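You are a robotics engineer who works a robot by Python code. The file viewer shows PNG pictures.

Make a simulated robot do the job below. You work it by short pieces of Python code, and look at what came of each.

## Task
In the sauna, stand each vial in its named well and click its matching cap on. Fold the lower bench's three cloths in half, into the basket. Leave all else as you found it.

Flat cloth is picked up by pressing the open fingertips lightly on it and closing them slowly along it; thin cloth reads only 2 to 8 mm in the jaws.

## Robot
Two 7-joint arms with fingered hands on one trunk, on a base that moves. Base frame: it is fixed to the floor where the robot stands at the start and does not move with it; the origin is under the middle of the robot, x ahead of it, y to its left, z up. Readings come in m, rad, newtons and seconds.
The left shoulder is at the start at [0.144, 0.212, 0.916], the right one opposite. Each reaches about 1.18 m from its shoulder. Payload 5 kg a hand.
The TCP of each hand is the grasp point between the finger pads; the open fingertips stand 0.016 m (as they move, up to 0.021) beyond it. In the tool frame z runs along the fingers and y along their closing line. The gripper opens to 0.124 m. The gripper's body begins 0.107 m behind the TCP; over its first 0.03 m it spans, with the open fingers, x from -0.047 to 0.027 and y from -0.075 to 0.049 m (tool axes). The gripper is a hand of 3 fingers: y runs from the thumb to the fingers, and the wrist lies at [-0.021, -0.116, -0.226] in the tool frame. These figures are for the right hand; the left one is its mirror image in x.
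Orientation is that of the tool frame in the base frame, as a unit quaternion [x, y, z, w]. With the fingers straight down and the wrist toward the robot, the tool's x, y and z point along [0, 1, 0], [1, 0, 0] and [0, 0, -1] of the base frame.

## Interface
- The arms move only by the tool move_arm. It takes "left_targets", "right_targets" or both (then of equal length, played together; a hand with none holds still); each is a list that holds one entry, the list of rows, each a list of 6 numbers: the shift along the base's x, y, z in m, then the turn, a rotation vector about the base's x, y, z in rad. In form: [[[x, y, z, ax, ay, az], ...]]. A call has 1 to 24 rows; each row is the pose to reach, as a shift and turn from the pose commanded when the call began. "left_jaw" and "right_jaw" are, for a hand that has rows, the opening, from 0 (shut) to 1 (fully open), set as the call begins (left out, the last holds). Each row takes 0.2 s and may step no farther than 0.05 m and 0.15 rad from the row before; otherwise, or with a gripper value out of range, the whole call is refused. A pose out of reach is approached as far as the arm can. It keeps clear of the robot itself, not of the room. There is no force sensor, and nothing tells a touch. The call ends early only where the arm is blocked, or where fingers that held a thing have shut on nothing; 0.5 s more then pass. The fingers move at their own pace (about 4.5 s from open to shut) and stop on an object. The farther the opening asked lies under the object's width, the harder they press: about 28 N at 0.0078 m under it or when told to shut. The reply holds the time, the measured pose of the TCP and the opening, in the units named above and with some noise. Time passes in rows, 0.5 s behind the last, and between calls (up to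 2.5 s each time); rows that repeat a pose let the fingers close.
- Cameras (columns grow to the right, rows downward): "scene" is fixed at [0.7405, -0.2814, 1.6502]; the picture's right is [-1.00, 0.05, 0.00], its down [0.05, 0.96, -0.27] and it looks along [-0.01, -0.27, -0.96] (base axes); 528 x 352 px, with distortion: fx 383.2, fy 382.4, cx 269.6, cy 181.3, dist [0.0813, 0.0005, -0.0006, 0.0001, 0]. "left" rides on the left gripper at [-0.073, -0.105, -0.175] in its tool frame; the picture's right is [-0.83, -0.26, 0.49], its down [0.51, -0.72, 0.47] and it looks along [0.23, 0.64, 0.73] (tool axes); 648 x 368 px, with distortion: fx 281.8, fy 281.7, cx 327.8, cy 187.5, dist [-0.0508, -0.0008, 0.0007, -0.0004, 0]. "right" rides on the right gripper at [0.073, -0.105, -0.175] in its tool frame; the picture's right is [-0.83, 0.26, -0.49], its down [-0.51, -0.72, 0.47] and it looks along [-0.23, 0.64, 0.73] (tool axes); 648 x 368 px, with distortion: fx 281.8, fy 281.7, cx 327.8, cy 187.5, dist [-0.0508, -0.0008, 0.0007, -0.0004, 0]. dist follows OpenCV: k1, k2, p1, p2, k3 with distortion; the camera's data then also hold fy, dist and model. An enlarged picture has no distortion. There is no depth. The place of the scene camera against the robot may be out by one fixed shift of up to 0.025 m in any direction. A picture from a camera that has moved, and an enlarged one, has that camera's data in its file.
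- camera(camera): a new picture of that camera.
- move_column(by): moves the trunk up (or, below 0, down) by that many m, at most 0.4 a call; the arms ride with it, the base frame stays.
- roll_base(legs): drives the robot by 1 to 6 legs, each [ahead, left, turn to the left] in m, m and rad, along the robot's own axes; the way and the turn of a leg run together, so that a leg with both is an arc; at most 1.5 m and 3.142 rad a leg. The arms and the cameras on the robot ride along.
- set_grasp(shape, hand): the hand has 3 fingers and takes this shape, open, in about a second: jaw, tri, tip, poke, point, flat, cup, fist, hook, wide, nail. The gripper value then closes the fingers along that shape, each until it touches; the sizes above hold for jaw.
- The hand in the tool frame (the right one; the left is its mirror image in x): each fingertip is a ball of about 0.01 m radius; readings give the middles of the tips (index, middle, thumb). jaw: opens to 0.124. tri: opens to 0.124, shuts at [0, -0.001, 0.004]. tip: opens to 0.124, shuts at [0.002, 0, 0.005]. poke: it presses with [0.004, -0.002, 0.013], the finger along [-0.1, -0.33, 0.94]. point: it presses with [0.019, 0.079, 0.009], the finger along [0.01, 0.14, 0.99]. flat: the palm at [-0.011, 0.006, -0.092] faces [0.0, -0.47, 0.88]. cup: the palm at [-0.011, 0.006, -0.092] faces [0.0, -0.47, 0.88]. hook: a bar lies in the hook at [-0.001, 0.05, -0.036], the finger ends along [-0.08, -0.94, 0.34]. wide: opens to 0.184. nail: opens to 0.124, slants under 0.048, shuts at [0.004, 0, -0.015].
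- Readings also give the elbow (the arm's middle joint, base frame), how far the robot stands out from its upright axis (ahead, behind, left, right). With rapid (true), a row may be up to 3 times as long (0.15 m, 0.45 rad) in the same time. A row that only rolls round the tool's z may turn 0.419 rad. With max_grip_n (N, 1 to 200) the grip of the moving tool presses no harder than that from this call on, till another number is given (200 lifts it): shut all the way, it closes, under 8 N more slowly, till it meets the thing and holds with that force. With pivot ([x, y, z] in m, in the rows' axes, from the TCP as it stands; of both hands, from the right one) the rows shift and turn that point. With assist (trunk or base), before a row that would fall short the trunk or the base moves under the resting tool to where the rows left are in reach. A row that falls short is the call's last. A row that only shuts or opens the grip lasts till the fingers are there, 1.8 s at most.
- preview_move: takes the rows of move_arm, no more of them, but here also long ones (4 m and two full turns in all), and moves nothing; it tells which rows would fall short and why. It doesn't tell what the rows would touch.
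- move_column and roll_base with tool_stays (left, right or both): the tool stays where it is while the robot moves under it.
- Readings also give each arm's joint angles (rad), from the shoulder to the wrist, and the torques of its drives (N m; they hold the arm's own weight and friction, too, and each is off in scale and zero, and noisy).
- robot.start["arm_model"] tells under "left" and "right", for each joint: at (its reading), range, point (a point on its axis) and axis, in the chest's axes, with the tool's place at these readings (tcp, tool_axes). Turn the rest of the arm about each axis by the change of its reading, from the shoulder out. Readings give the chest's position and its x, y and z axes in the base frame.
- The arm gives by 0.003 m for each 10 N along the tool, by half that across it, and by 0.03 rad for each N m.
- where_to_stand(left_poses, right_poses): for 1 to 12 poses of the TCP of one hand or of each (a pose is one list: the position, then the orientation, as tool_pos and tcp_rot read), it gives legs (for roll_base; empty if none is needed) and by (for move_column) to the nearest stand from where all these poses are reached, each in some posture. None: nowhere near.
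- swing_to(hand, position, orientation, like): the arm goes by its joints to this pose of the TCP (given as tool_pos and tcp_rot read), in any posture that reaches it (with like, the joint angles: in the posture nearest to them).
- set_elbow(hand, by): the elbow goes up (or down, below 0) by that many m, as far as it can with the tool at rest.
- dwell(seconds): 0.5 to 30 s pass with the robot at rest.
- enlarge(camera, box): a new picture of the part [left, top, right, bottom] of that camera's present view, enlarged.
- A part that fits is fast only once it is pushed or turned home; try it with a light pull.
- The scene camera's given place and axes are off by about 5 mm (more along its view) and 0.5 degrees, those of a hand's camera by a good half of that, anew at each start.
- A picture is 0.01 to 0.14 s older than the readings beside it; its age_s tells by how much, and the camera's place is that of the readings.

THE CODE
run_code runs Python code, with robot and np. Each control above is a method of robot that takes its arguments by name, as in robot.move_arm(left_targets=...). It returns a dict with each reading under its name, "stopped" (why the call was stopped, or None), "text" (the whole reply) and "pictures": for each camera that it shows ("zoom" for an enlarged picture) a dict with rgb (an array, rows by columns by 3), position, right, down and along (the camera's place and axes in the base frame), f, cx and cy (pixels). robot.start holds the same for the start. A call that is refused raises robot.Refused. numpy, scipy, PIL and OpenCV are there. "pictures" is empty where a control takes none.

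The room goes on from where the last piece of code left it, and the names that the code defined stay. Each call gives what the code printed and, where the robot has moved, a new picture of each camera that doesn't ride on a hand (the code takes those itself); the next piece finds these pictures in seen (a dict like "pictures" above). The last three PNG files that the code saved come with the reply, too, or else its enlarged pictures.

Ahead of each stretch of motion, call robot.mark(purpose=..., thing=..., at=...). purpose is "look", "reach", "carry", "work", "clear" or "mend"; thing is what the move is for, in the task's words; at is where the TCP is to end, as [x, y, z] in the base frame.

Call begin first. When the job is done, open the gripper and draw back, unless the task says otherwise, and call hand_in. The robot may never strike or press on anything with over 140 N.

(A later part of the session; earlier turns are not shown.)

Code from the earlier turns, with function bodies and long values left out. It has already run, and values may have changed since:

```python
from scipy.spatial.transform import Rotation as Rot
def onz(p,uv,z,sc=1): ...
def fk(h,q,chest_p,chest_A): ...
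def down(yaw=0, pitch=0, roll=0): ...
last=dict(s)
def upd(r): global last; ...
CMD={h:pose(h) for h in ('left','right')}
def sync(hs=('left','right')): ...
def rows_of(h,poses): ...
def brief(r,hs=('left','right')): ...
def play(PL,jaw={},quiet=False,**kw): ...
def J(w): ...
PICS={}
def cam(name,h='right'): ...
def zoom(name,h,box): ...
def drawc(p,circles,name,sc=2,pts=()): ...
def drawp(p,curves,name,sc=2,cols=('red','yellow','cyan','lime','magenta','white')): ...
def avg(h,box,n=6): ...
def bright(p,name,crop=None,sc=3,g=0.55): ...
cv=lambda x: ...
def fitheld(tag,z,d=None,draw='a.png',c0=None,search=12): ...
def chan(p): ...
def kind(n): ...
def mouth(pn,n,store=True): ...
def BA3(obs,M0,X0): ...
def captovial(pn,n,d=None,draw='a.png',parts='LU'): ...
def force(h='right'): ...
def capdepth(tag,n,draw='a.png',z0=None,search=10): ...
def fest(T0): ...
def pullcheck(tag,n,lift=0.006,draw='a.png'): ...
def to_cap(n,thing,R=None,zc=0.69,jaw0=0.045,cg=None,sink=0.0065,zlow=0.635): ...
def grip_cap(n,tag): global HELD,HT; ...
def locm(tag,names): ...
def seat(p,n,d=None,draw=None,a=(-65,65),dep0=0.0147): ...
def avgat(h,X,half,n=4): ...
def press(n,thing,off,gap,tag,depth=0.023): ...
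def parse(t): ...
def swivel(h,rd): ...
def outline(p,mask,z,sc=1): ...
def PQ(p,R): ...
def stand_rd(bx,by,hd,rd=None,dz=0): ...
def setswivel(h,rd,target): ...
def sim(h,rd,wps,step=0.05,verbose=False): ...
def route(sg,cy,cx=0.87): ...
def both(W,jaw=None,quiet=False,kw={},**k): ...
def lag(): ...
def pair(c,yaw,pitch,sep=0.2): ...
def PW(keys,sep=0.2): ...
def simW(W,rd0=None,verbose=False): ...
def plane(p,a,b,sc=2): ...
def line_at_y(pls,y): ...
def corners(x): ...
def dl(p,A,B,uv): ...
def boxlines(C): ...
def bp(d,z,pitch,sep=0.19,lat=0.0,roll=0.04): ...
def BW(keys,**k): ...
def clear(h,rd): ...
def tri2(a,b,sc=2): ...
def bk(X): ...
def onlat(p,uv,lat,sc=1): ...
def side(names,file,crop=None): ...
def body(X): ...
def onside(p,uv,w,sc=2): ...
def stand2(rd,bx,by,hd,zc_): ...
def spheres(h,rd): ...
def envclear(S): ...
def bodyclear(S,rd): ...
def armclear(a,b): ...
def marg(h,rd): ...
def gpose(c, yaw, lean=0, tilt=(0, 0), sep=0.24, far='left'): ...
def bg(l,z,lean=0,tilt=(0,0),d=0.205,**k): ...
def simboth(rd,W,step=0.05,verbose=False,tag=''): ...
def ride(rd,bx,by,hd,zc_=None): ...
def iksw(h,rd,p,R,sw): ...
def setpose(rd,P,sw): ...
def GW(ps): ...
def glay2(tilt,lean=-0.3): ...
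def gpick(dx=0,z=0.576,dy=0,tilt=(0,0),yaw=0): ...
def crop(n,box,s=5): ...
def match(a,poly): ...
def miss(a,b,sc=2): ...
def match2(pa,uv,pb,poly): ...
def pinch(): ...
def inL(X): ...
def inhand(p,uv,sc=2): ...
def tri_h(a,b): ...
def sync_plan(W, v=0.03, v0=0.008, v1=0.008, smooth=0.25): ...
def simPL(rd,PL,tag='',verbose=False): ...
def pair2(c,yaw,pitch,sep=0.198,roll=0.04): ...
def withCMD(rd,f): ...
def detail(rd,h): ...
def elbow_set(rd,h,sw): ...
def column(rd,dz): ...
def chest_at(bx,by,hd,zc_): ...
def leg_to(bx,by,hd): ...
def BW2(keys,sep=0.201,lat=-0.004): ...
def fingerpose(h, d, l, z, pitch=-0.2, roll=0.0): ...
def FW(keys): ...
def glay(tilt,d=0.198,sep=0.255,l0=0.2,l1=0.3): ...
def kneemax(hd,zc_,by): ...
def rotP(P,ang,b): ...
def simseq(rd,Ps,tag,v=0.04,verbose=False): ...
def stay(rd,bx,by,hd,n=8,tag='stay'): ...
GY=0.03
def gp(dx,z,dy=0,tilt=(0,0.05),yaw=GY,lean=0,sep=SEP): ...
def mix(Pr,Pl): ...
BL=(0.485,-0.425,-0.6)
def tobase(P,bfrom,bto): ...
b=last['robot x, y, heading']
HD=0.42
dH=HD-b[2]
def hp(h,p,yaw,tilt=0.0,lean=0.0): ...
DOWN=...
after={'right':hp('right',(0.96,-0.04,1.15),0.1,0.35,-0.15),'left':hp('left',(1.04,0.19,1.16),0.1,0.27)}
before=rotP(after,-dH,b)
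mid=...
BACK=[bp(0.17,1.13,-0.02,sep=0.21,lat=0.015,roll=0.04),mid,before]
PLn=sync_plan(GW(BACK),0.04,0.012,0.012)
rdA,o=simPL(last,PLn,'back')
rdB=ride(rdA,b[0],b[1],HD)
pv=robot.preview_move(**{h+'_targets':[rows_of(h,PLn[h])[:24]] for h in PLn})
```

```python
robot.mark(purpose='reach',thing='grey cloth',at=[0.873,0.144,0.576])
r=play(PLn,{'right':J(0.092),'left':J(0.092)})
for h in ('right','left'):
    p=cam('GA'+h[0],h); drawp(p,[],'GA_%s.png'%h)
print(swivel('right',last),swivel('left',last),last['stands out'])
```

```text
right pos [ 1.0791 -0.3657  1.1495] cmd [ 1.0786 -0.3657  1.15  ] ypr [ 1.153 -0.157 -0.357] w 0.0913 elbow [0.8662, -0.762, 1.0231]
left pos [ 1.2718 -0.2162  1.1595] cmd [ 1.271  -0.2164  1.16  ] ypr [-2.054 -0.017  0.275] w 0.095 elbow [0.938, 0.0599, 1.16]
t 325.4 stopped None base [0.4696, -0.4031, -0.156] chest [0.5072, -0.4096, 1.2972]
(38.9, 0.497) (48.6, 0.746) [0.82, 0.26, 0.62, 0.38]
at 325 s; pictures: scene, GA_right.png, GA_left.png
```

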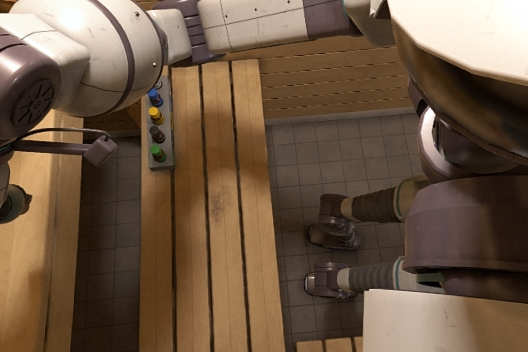

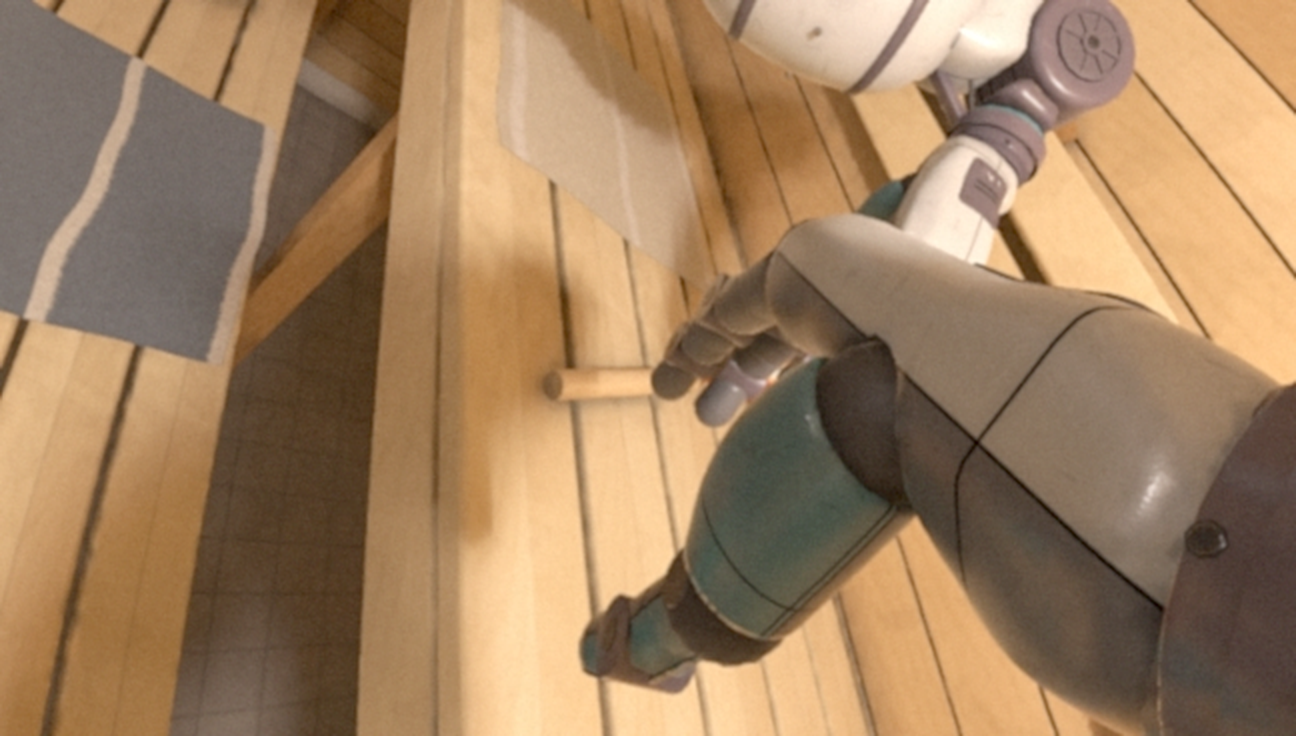

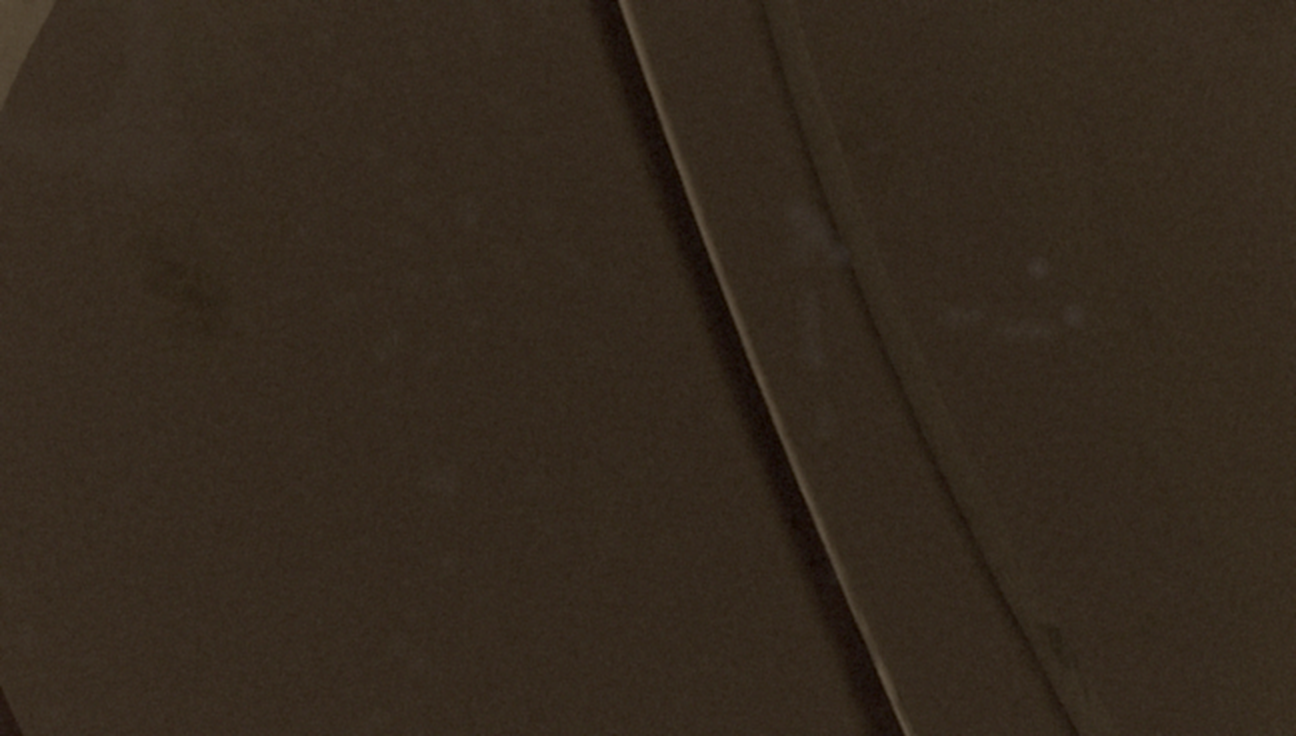

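```python
def camgap(h,rd):
    S=spheres(h,rd); c=S[11,:3]; return round(float(min(np.linalg.norm(S[i,:3]-c)-S[i,3] for i in (2,3,4,5))),3)
print('now',camgap('left',last),camgap('right',last),np.round(last['left_joint angles'],2),np.round(last['right_joint angles'],2))
for n in ('FJl','FEl','FAl','lay2_left'): print(n,camgap('left',PICS[n]['rd']),np.round(PICS[n]['rd']['left_joint angles'],2))
print('FK',camgap('left',PICS['FKr']['rd']))
b=last['robot x, y, heading']
for swl in (None,70,90):
    r0=dict(last)
    if swl: r0,e=elbow_set(r0,'left',swl); print('left elbow',e.round(3))
    rdB=ride(r0,b[0],b[1],HD); print(camgap('left',rdB),detail(rdB,'right')[:3])
    rdC=simseq(rdB,DOWN,'down'); print(camgap('left',rdC),camgap('right',rdC)); rdC=simseq(rdC,[gp(-0.008,0.605),gp(0,0.576)],'touch'); print(camgap('left',rdC),np.round(rdC['left_joint angles'],2))
    APP=bg(-0.02,1.28,0.1,(0.25,0.25),d=0.14,sep=0.25); T=tobase(APP,BL,rdC['robot x, y, heading'])
    rdD=simseq(rdC,[gp(-0.02,0.62,sep=0.253),gp(-0.045,0.76,sep=0.25,tilt=(0.03,0.08)),gpose([0.86,0.15,0.95],0.3,0,(0.12,0.14),sep=0.25),gpose([0.92,0.19,1.21],0.7,0.05,(0.25,0.22),sep=0.25),T],'lift',v=0.04); print(camgap('left',rdD),camgap('right',rdD))
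    rdE=ride(rdD,*BL); rdF=simseq(rdE,glay((0.25,0.25),sep=0.25),'lay'); print(camgap('left',rdF),camgap('right',rdF))
```

```text
now -0.035 0.048 [ 1.51  0.77 -0.57  1.41  1.75 -1.79 -1.39] [ 1.31  0.22 -0.72  2.16  0.82 -1.63 -0.1 ]
FJl 0.051 [ 2.1   1.01 -1.57  2.01  1.86 -0.98 -0.55]
FEl 0.103 [ 1.78  1.45 -1.75  2.3   0.46 -0.52  0.93]
FAl 0.109 [ 1.87  0.74 -1.7   2.1   0.58 -0.95  1.07]
lay2_left 0.105 [ 2.15  0.29 -1.38  1.22  0.92 -1.27  0.98]
FK -0.013
-0.035 [0.205, 0.033, 0.086]
down rows 18 | R sw 30 d 0.50-0.73 mg 0.33(j2) wall 0.43 ub 0.03 lb 0.16 body 0.12 err 0.000 | L sw 61 d 0.72-0.80 mg 0.22(j6) wall 1.02 ub 0.05 lb 0.16 body 0.23 err 0.000 | arms 0.07 sep 0.216-0.256
0.014 0.077
touch rows 5 | R sw 32 d 0.73-0.79 mg 0.32(j2) wall 0.48 ub 0.23 lb 0.07 body 0.12 err 0.000 | L sw 58 d 0.81-0.88 mg 0.56(j6) wall 0.98 ub 0.04 lb 0.07 body 0.21 err 0.000 | arms 0.08 sep 0.256-0.256
0.024 [ 1.09  0.49 -0.78  0.78  1.51 -1.43 -2.03]
lift rows 26 | R sw 38 d 0.60-0.78 mg 0.16(j6) wall 0.48 ub 0.09 lb 0.07 body 0.12 err 0.000 | L sw 42 d 0.70-0.87 mg 0.41(j6) wall 0.99 ub 0.04 lb 0.07 body 0.21 err 0.000 | arms 0.06 sep 0.245-0.256
0.009 -0.014
lay rows 12 | R sw 45 d 0.76-0.80 mg 0.17(j6) wall 0.05 ub 0.05 lb 0.48 body 0.16 err 0.000 | L sw 41 d 0.84-0.89 mg 0.51(j6) wall 0.16 ub 0.05 lb 0.49 body 0.24 err 0.000 | arms 0.10 sep 0.250-0.250
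0.011 -0.004
left elbow [0.92  0.109 1.247]
-0.013 [0.205, 0.033, 0.086]
down rows 18 | R sw 30 d 0.50-0.73 mg 0.33(j2) wall 0.43 ub 0.03 lb 0.16 body 0.12 err 0.000 | L sw 86 d 0.72-0.80 mg 0.46(j6) wall 1.05 ub 0.05 lb 0.16 body 0.24 err 0.000 | arms 0.11 sep 0.216-0.256
0.029 0.077
touch rows 5 | R sw 32 d 0.73-0.79 mg 0.32(j2) wall 0.48 ub 0.23 lb 0.07 body 0.12 err 0.000 | L sw 84 d 0.81-0.88 mg 0.75(j4) wall 1.01 ub 0.04 lb 0.07 body 0.22 err 0.000 | arms 0.11 sep 0.256-0.256
0.034 [ 1.25  0.57 -1.28  0.78  1.92 -1.25 -2.06]
lift rows 26 | R sw 38 d 0.60-0.78 mg 0.16(j6) wall 0.48 ub 0.09 lb 0.07 body 0.12 err 0.000 | L sw 66 d 0.70-0.87 mg 0.67(j6) wall 1.01 ub 0.04 lb 0.07 body 0.23 err 0.000 | arms 0.10 sep 0.245-0.256
0.022 -0.014
lay rows 12 | R sw 45 d 0.76-0.80 mg 0.17(j6) wall 0.05 ub 0.05 lb 0.48 body 0.16 err 0.000 | L sw 64 d 0.84-0.89 mg 0.65(j4) wall 0.16 ub 0.05 lb 0.53 body 0.25 err 0.000 | arms 0.13 sep 0.250-0.250
0.024 -0.004
left elbow [0.906 0.123 1.339]
0.011 [0.205, 0.033, 0.086]
down rows 18 | R sw 30 d 0.50-0.73 mg 0.33(j2) wall 0.43 ub 0.03 lb 0.16 body 0.12 err 0.000 | L sw 108 d 0.72-0.80 mg 0.56(j5) wall 1.06 ub 0.05 lb 0.16 body 0.25 err 0.000 | arms 0.13 sep 0.216-0.256
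0.044 0.077
touch rows 5 | R sw 32 d 0.73-0.79 mg 0.32(j2) wall 0.48 ub 0.23 lb 0.07 body 0.12 err 0.000 | L sw 108 d 0.81-0.88 mg 0.51(j5) wall 1.02 ub 0.04 lb 0.07 body 0.23 err 0.000 | arms 0.13 sep 0.256-0.256
0.045 [ 1.43  0.58 -1.78  0.78  2.35 -1.11 -2.15]
lift rows 26 | R sw 38 d 0.60-0.78 mg 0.16(j6) wall 0.48 ub 0.09 lb 0.07 body 0.12 err 0.000 | L sw 93 d 0.70-0.87 mg 0.52(j5) wall 1.02 ub 0.04 lb 0.07 body 0.23 err 0.000 | arms 0.13 sep 0.245-0.256
0.032 -0.014
lay rows 12 | R sw 45 d 0.76-0.80 mg 0.17(j6) wall 0.05 ub 0.05 lb 0.48 body 0.16 err 0.000 | L sw 89 d 0.84-0.89 mg 0.46(j5) wall 0.16 ub 0.05 lb 0.53 body 0.25 err 0.000 | arms 0.13 sep 0.250-0.250
0.035 -0.004
at 325 s; pictures: none, as the robot has not moved
```

```python
r=upd(robot.set_elbow(hand='left',by=0.155)); sync(['left']); print(swivel('left',last),camgap('left',last))
b=last['robot x, y, heading']; dH=HD-b[2]
after={'right':hp('right',(0.865,0.025,1.10),0.08,0.3,-0.1),'left':hp('left',(1.0,0.21,1.14),0.1,0.25)}
before=rotP(after,-dH,b); print(before['right'][0],before['left'][0])
PLn=sync_plan(GW([before]),0.03,0.012,0.012); rdA,o=simPL(last,PLn,'in'); r=play(PLn)
rdB=ride(dict(last),b[0],b[1],HD); print(detail(rdB,'right'),detail(rdB,'left'))
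if min(detail(rdB,'right'))>0.055:
    r=upd(robot.roll_base(legs=[[0,0,float(HD-last['robot x, y, heading'][2])]])); sync(); brief(r)
    for h in ('right','left'):
        p=cam('GB'+h[0],h); drawp(p,[],'GB_%s.png'%h)
    print(swivel('right',last),swivel('left',last))
```

```text
(84.7, 0.747) 0.004
[ 1.0344 -0.2595  1.1   ] [ 1.2483 -0.1779  1.14  ]
in rows 6 | R sw 39 d 0.50-0.51 mg 0.33(j6) wall 0.19 ub 0.15 lb 0.37 body 0.17 err 0.000 | L sw 85 d 0.73-0.75 mg 0.59(j6) wall 0.75 ub 0.20 lb 0.63 body 0.28 err 0.000 | arms 0.14 sep 0.232-0.242
right pos [ 1.0352 -0.2604  1.0998] cmd [ 1.0344 -0.2595  1.1   ] ypr [ 1.107 -0.114 -0.304] w 0.0913 elbow [0.8971, -0.728, 1.0561]
left pos [ 1.2481 -0.1784  1.1403] cmd [ 1.2483 -0.1779  1.14  ] ypr [-2.051 -0.019  0.25 ] w 0.095 elbow [0.883, 0.149, 1.309]
t 329.2 stopped None base [0.4696, -0.4032, -0.156] chest [0.507, -0.4102, 1.2982]
[0.21, 0.038, 0.108, 0.168, 0.204, 0.288, 0.339, 0.305, 0.267, 0.256, 0.252, 0.378, 0.231] [0.61, 0.57, 0.486, 0.42, 0.352, 0.344, 0.324, 0.275, 0.216, 0.192, 0.197, 0.328, 0.161]
at 329 s; pictures: scene
```

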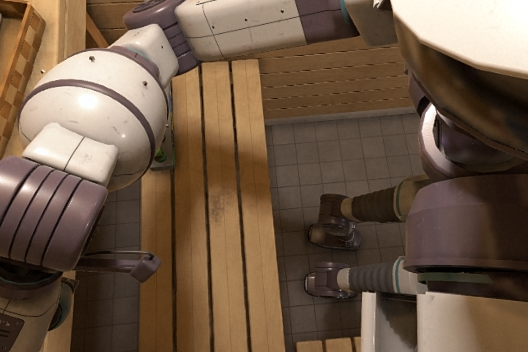

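```python
print(swivel('right',last),np.round(last['right_joint angles'],2))
DOWN=[{'right':hp('right',(0.77,0.09,1.02),0.06,0.22,-0.05),'left':hp('left',(0.97,0.21,1.03),0.08,0.22)},{'right':hp('right',(0.725,0.12,0.83),0.05,0.13),'left':hp('left',(0.955,0.18,0.83),0.05,0.17)},gp(-0.03,0.665,tilt=(0.03,0.1))]
for bx,by in [(0.47,-0.403),(0.455,-0.385),(0.45,-0.375)]:
    rdB=ride(dict(last),bx,by,HD); print(bx,by,detail(rdB,'right')[:3])
    rdC=simseq(rdB,DOWN,'down'); rdC=simseq(rdC,[gp(-0.008,0.605),gp(0,0.576)],'touch')
```

```text
(50.6, 0.508) [ 1.41  0.15 -1.03  2.13  0.72 -1.57  0.2 ]
0.47 -0.403 [0.209, 0.038, 0.108]
down rows 16 | R sw 42 d 0.51-0.73 mg 0.36(j2) wall 0.46 ub 0.04 lb 0.16 body 0.13 err 0.000 | L sw 103 d 0.71-0.80 mg 0.60(j6) wall 1.06 ub 0.05 lb 0.16 body 0.25 err 0.000 | arms 0.13 sep 0.227-0.256
touch rows 5 | R sw 44 d 0.73-0.79 mg 0.35(j2) wall 0.48 ub 0.19 lb 0.07 body 0.13 err 0.000 | L sw 103 d 0.81-0.88 mg 0.61(j5) wall 1.01 ub 0.04 lb 0.07 body 0.23 err 0.000 | arms 0.12 sep 0.256-0.256
0.455 -0.385 [0.222, 0.05, 0.118]
down rows 15 | R sw 42 d 0.51-0.71 mg 0.38(j4) wall 0.48 ub 0.05 lb 0.16 body 0.14 err 0.000 | L sw 102 d 0.71-0.80 mg 0.60(j6) wall 1.07 ub 0.05 lb 0.16 body 0.25 err 0.000 | arms 0.13 sep 0.227-0.256
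touch rows 5 | R sw 44 d 0.72-0.78 mg 0.39(j2) wall 0.49 ub 0.20 lb 0.07 body 0.13 err 0.000 | L sw 102 d 0.81-0.88 mg 0.62(j5) wall 1.03 ub 0.04 lb 0.07 body 0.23 err 0.000 | arms 0.12 sep 0.256-0.256
0.45 -0.375 [0.226, 0.054, 0.122]
down rows 15 | R sw 42 d 0.51-0.71 mg 0.38(j4) wall 0.49 ub 0.06 lb 0.16 body 0.14 err 0.000 | L sw 102 d 0.71-0.80 mg 0.60(j6) wall 1.08 ub 0.05 lb 0.16 body 0.25 err 0.000 | arms 0.14 sep 0.228-0.256
touch rows 5 | R sw 44 d 0.71-0.77 mg 0.41(j2) wall 0.49 ub 0.20 lb 0.07 body 0.14 err 0.000 | L sw 101 d 0.81-0.88 mg 0.63(j5) wall 1.04 ub 0.04 lb 0.07 body 0.23 err 0.000 | arms 0.13 sep 0.256-0.256
at 329 s; pictures: none, as the robot has not moved
```

```python
r=upd(robot.roll_base(legs=[leg_to(0.455,-0.386,HD)])); sync(); brief(r)
if not r['stopped']:
    PLn=sync_plan(GW(DOWN[:2]+[gp(-0.035,0.69,tilt=(0.03,0.1))]),0.04,0.012,0.01); rdC,o=simPL(last,PLn,'down')
    pv=robot.preview_move(**{h+'_targets':[rows_of(h,PLn[h])[:24]] for h in PLn}); print(pv['text'][:200])
    if 'every row is in reach' in pv['text']: r=play(PLn)
for h in ('right','left'):
    p=cam('GB'+h[0],h); drawc(p,[],'GB_%s.png'%h,pts=[np.r_[gp(0,0)[k][0][:2],0.566] for k in ('right','left')])
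print(swivel('right',last),swivel('left',last))
```

```text
left pos [0.9797 0.2218 1.1405] cmd [0.9797 0.2218 1.1405] ypr [-1.473 -0.02   0.25 ] w 0.095 elbow [0.495, 0.297, 1.3091]
right pos [0.8462 0.0369 1.0996] cmd [0.8462 0.0369 1.0996] ypr [ 1.688 -0.116 -0.303] w 0.0913 elbow [0.9858, -0.43, 1.056]
t 331.3 stopped None base [0.4457, -0.391, 0.421] chest [0.4858, -0.3774, 1.2982]
down rows 14 | R sw 42 d 0.51-0.71 mg 0.39(j4) wall 0.47 ub 0.06 lb 0.18 body 0.14 err 0.000 | L sw 102 d 0.72-0.80 mg 0.61(j6) wall 1.07 ub 0.05 lb 0.18 body 0.25 err 0.000 | arms 0.13 sep 0.228-0.256
every row is in reach
left fingertips at the last pose, as now bent (base frame): [[0.959, 0.092, 0.685], [0.983, 0.093, 0.687], [0.965, 0.205, 0.685]]
right fingertips at the last pose, as now bent (
right pos [0.7085 0.1416 0.689 ] cmd [0.7101 0.1402 0.69  ] ypr [ 1.605 -0.019 -0.03 ] w 0.0913 elbow [0.828, -0.4091, 0.904]
left pos [0.9653 0.1483 0.6897] cmd [0.9659 0.1478 0.69  ] ypr [-1.542 -0.023  0.102] w 0.095 elbow [0.5751, 0.2479, 1.1319]
t 334.6 stopped None base [0.4456, -0.3908, 0.423] chest [0.4849, -0.3763, 1.2979]
(42.2, 0.709) (101.3, 0.798)
at 335 s; pictures: scene, GB_right.png, GB_left.png
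```

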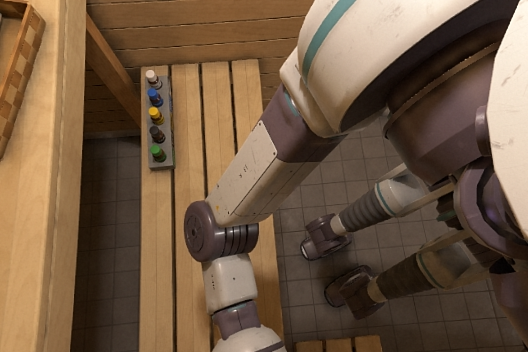

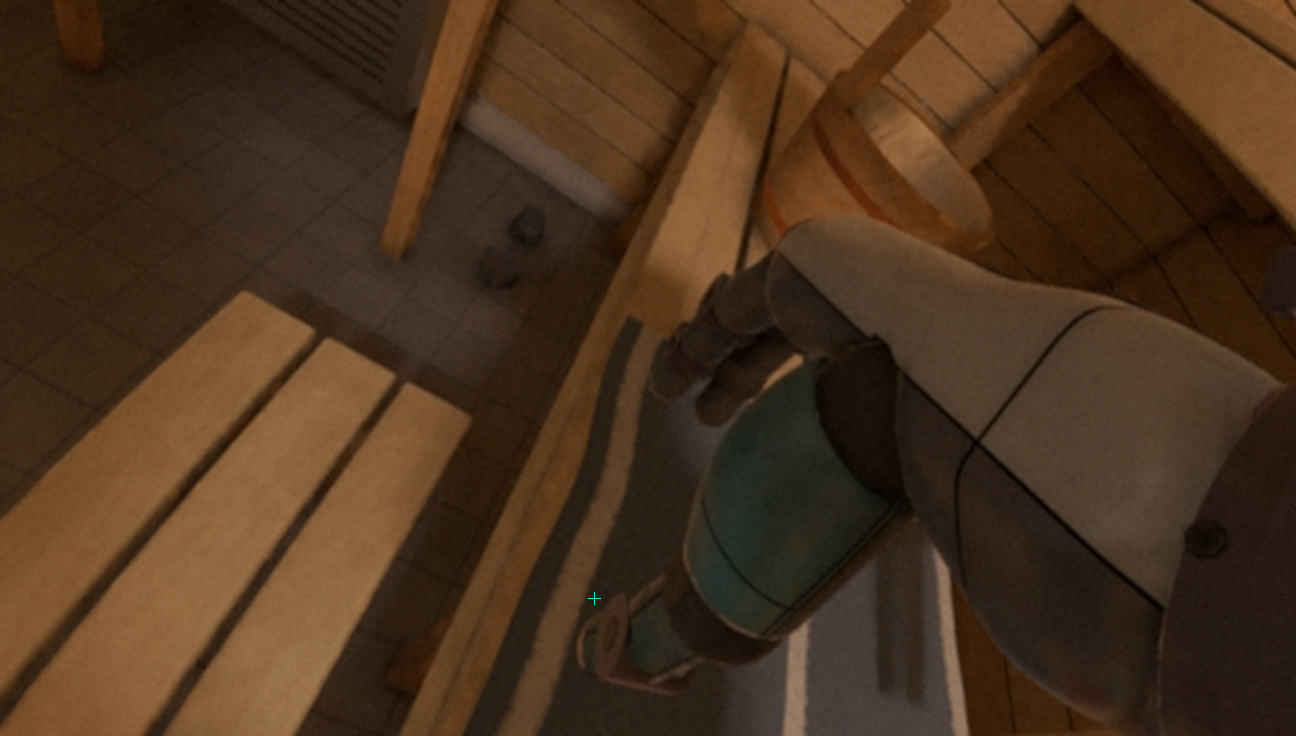

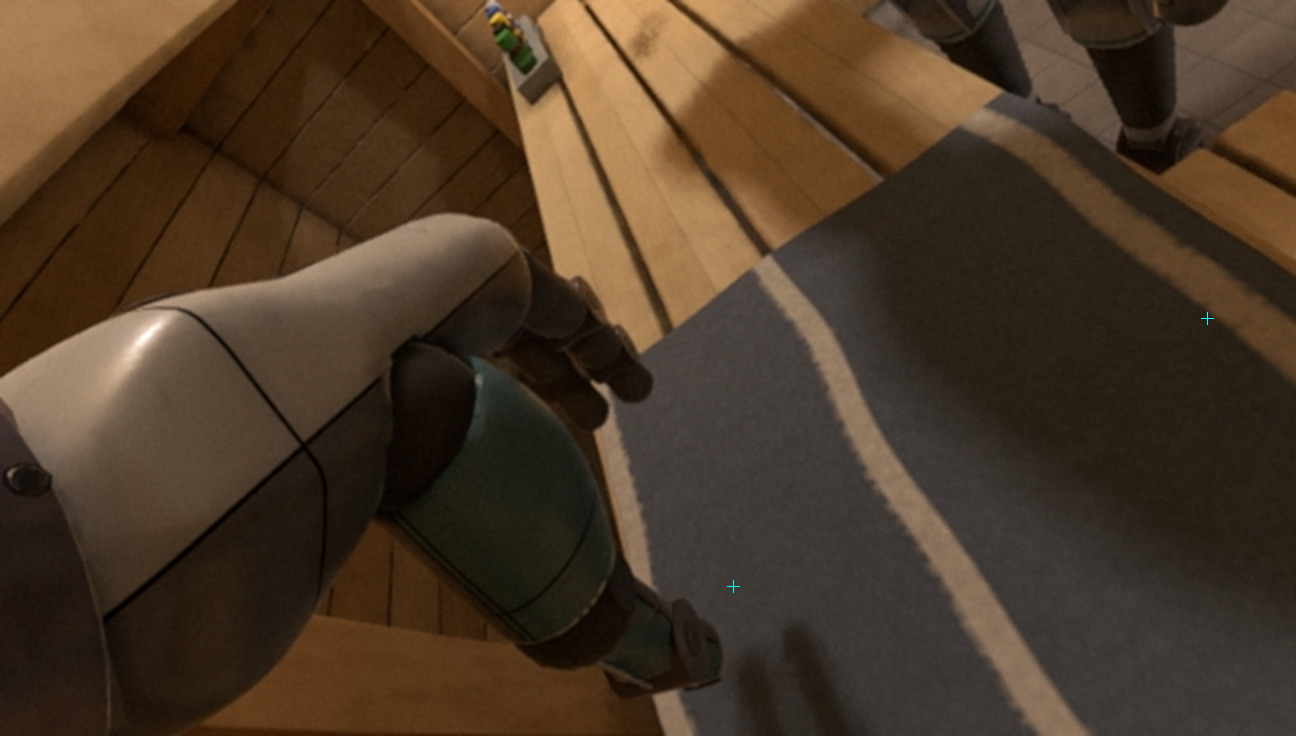

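```python
pr,pl=PICS['GBr'],PICS['GBl']
for n,uv in [('nearR corner',(1004,92)),('R edge',(950,132)),('gap1',(880,181)),('stripe',(766,257)),('gap3',(671,331)),('R edge',(645,352)),('near edge',(1170,185)),('near edge',(1290,275)),('far edge',(665,735)),('far edge',(612,510)),('gap1 b',(680,5)),('gap2 b',(588,5)),('gap3 b',(565,90))]: print('l',n,onz(pl,uv,0.567,2).round(3))
for n,uv in [('nearL corner',(630,316)),('L edge',(655,335)),('near edge',(598,390)),('near edge',(570,490)),('near edge',(520,600)),('near edge',(468,735)),('bench edge',(437,730)),('bench edge',(545,480)),('far edge',(950,575)),('far edge',(968,730)),('gap1',(740,262))]: print('r',n,onz(pr,uv,0.567,2).round(3))
p=PICS['GAr']
for n,uv in [('farR',(219,363)),('farL',(276,129)),('gap3 R',(137,346)),('gap3 L',(217,99)),('stripe R',(35,320)),('stripe L',(137,62)),('far edge',(240,300)),('far edge',(266,220))]: print('GA',n,onz(p,uv,0.567,2).round(3))
```

```text
l nearR corner [ 0.715 -0.05   0.567]
l R edge [ 0.754 -0.049  0.567]
l gap1 [ 0.805 -0.049  0.567]
l stripe [ 0.895 -0.052  0.567]
l gap3 [ 0.984 -0.046  0.567]
l R edge [ 1.01  -0.044  0.567]
l near edge [0.708 0.073 0.567]
l near edge [0.71  0.142 0.567]
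l far edge [1.065 0.204 0.567]
l far edge [1.069 0.065 0.567]
l gap1 b [ 0.824 -0.515  0.567]
l gap2 b [ 0.926 -0.779  0.567]
l gap3 b [ 1.01  -0.568  0.567]
r nearL corner [0.693 0.34  0.567]
r L edge [0.717 0.339 0.567]
r near edge [0.695 0.263 0.567]
r near edge [0.707 0.189 0.567]
r near edge [0.707 0.121 0.567]
r near edge [0.711 0.059 0.567]
r bench edge [0.697 0.056 0.567]
r bench edge [0.691 0.186 0.567]
r far edge [1.052 0.304 0.567]
r far edge [1.064 0.182 0.567]
r gap1 [0.766 0.491 0.567]
GA farR [ 1.056 -0.057  0.567]
GA farL [1.038 0.338 0.567]
GA gap3 R [ 0.979 -0.065  0.567]
GA gap3 L [0.96  0.332 0.567]
GA stripe R [ 0.894 -0.07   0.567]
GA stripe L [0.868 0.319 0.567]
GA far edge [1.059 0.034 0.567]
GA far edge [1.061 0.169 0.567]
at 335 s; pictures: none, as the robot has not moved
```

```python
print(last['right_fingertips'],last['left_fingertips'])
def hp2(h,p,yaw,tilt=0.0,lean=0.0,pitch=0.012):
    sg=1 if h=='right' else -1
    return (np.array(p,float),Rot.from_euler('z',yaw)*Rot.from_euler('y',-tilt)*Rot.from_euler('x',-lean)*down(sg*np.pi/2,pitch))
TD={'right':hp2('right',(0.752,0.140,0.5785),GY,0.02),'left':hp2('left',(1.008,0.151,0.577),GY,0.06)}
WP={'right':hp2('right',(0.748,0.140,0.605),GY,0.02),'left':hp2('left',(1.002,0.151,0.605),GY,0.07)}
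PLn=sync_plan(GW([WP,TD]),0.02,0.01,0.003); rd_,o=simPL(last,PLn); print(detail(rd_,'left'))
r=play(PLn); lag()
for h in ('right','left'):
    p=cam('GC'+h[0],h); drawp(p,[],'GC_%s.png'%h)
```

```text
[[0.0086, 0.0558, 0.0049], [-0.0161, 0.0559, 0.0045], [-0.0004, -0.0578, 0.0035]] [[-0.0089, 0.0554, 0.0049], [0.0156, 0.0559, 0.0042], [0.001, -0.0567, 0.0036]]
 rows 8 | R sw 44 d 0.71-0.78 mg 0.38(j2) wall 0.49 ub 0.20 lb 0.07 body 0.13 err 0.000 | L sw 101 d 0.81-0.89 mg 0.62(j5) wall 1.01 ub 0.03 lb 0.07 body 0.22 err 0.000 | arms 0.12 sep 0.254-0.256
[0.468, 0.348, 0.263, 0.185, 0.098, 0.07, 0.049, 0.122, 0.18, 0.234, 0.239, 0.186, 0.28]
right pos [0.7507 0.1419 0.5798] cmd [0.752  0.14   0.5785] ypr [ 1.605 -0.01  -0.022] w 0.0913 elbow [0.8161, -0.406, 0.899]
left pos [1.0069 0.1523 0.5777] cmd [1.008 0.151 0.577] ypr [-1.543 -0.015  0.064] w 0.095 elbow [0.664, 0.1582, 1.052]
t 336.6 stopped None base [0.4455, -0.3908, 0.423] chest [0.4844, -0.3766, 1.2985]
left lag [-0.0011  0.0013  0.0007] tips [[-0.0089, 0.0554, 0.0049], [0.0156, 0.0559, 0.0042], [-0.0007, -0.0574, 0.0041]] tq [41.37, 9.42, -1.77, -2.14, -0.27, -0.67, -0.21]
right lag [-0.0013  0.0019  0.0013] tips [[0.0087, 0.0541, 0.0054], [-0.0161, 0.0559, 0.0045], [-0.0004, -0.0578, 0.0035]] tq [24.64, -12.77, 9.14, 12.96, -0.13, 0.89, 0.31]
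at 337 s; pictures: scene, GC_right.png, GC_left.png
```

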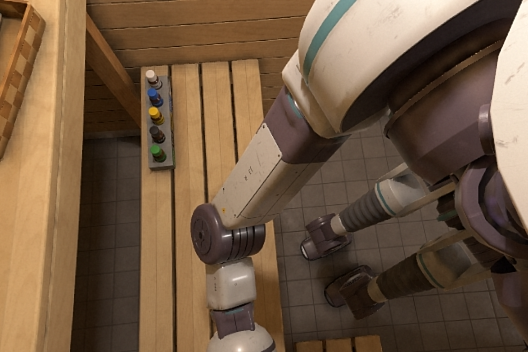

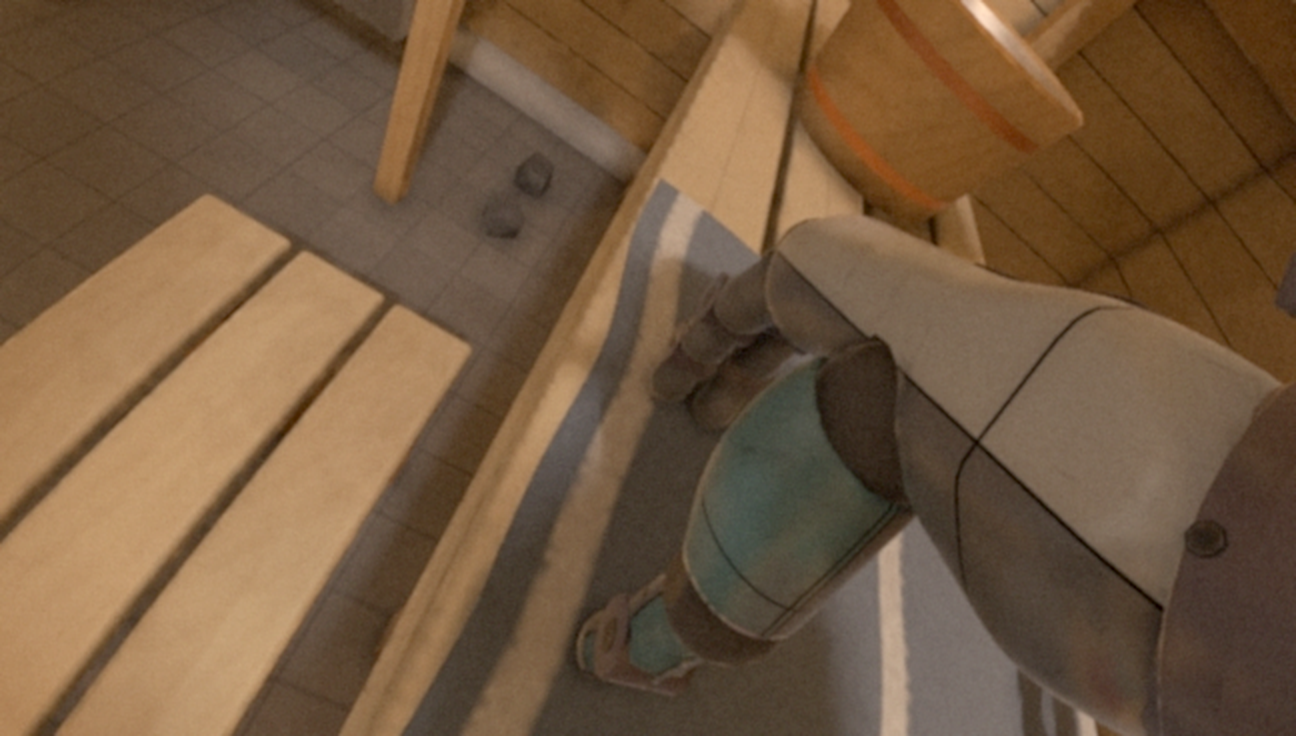

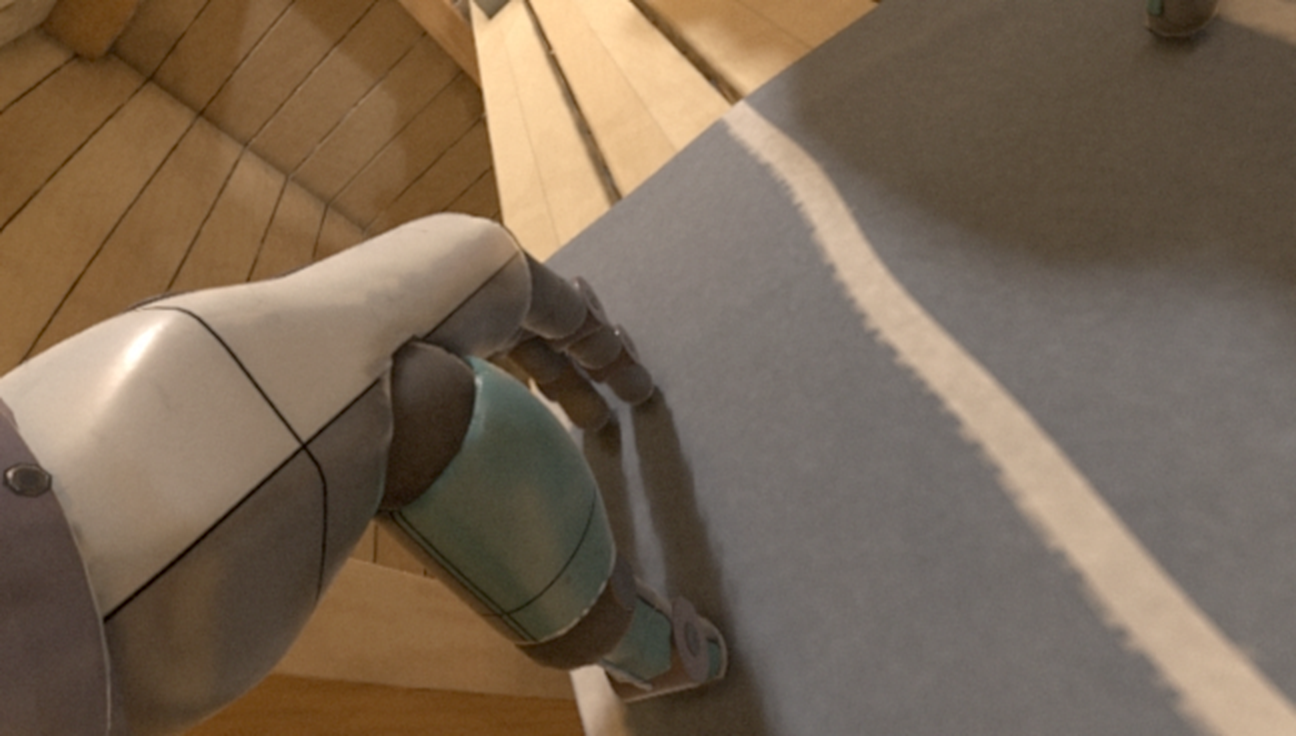

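```python
import inspect
robot.mark(purpose='work',thing='grey cloth',at=[0.752,0.140,0.577])
PL={'right':[(np.array([0.752,0.140,0.577]),CMD['right'][1])],'left':[(np.array([1.008,0.151,0.575]),CMD['left'][1])]}
play(PL); lag()
pr=cam('gR0','right'); pl=cam('gL0','left')
from PIL import Image
Image.fromarray(np.vstack([pr['rgb'],pl['rgb']])).save('a.png')
```

```text
right pos [0.7507 0.1423 0.5795] cmd [0.752 0.14  0.577] ypr [ 1.605 -0.008 -0.024] w 0.0915 elbow [0.816, -0.4038, 0.899]
left pos [1.0073 0.1522 0.5769] cmd [1.008 0.151 0.575] ypr [-1.543 -0.007  0.062] w 0.0935 elbow [0.664, 0.1582, 1.052]
t 337.3 stopped None base [0.4456, -0.3908, 0.423] chest [0.4843, -0.377, 1.2985]
left lag [-0.0007  0.0012  0.0019] tips [[-0.0089, 0.0554, 0.0049], [0.0156, 0.0559, 0.0042], [-0.0007, -0.0574, 0.0041]] tq [38.92, 10.12, -1.94, -2.08, -0.49, -0.7, -0.29]
right lag [-0.0013  0.0023  0.0025] tips [[0.0087, 0.0541, 0.0054], [-0.0161, 0.0559, 0.0045], [-0.0004, -0.0578, 0.0035]] tq [22.8, -11.84, 8.26, 11.76, -0.1, 0.58, 0.26]
at 337 s; pictures: scene, a.png
```

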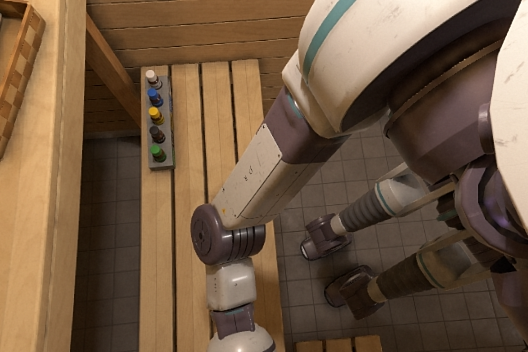

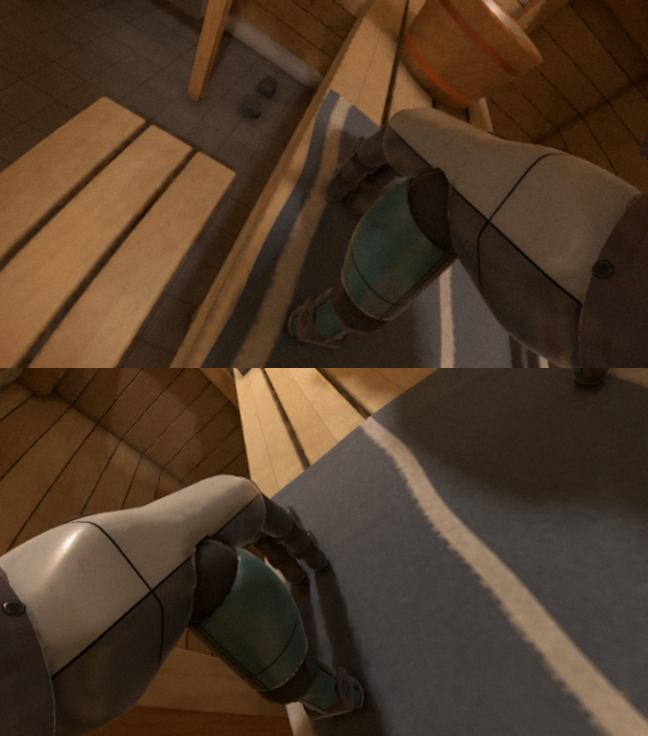

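```python
PL={'right':[(np.array([0.752,0.140,0.577]),CMD['right'][1])]*17,'left':[(np.array([1.008,0.151,0.5745]),CMD['left'][1])]*17}
play(PL,{'right':0,'left':0},max_grip_n=12); pinch()
pr=cam('gR1','right'); pl=cam('gL1','left')
Image.fromarray(np.vstack([pr['rgb'],pl['rgb']])).save('a.png')
```

```text
right pos [0.7503 0.1417 0.5809] cmd [0.752 0.14  0.577] ypr [ 1.607 -0.012 -0.022] w 0.0 elbow [0.817, -0.4059, 0.898]
left pos [1.0072 0.1537 0.5781] cmd [1.008  0.151  0.5745] ypr [-1.543 -0.007  0.062] w 0.0 elbow [0.664, 0.1582, 1.052]
t 345.2 stopped None base [0.4456, -0.3908, 0.423] chest [0.4837, -0.3776, 1.2984]
left i-t 0.0203 m-t 0.0195 ty -0.0127 w 0.0000 lag [-0.0008  0.0027  0.0036]
right i-t 0.0203 m-t 0.0206 ty -0.0139 w 0.0000 lag [-0.0017  0.0017  0.0039]
at 345 s; pictures: scene, a.png
```

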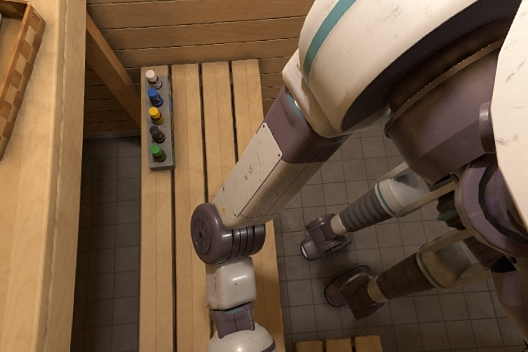

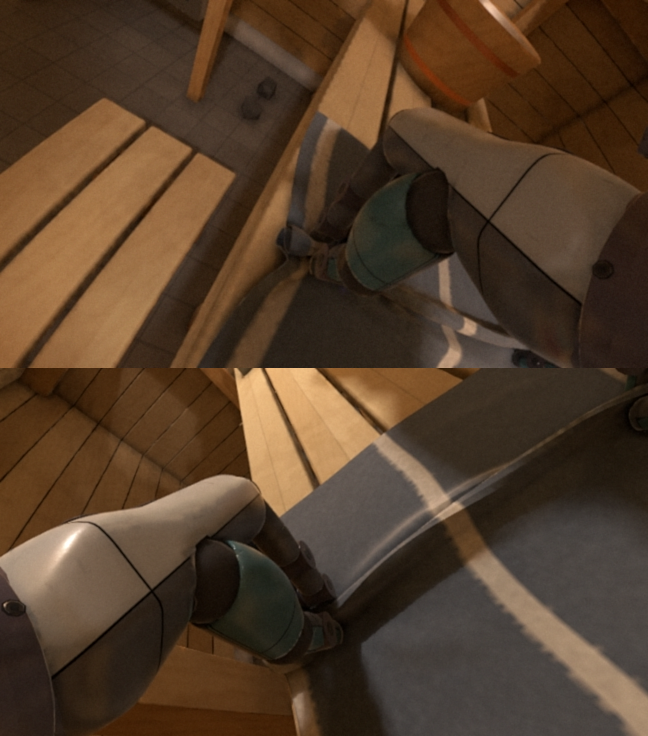

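```python
a=zoom('gRz','right',[240,190,420,310]); b=zoom('gLz','left',[260,170,440,310])
c=zoom('gRz2','right',[360,230,580,368]); d=zoom('gLz2','left',[430,0,648,160])
def rs(p,w=640,h=430): return np.array(Image.fromarray(p['rgb']).resize((w,h)))
def gam(x): return (255*(x/255.)**0.65).astype(np.uint8)
Image.fromarray(gam(np.vstack([np.hstack([rs(a),rs(b)]),np.hstack([rs(c),rs(d)])]))).save('a.png')
```

```text
at 345 s; pictures: a.png
```

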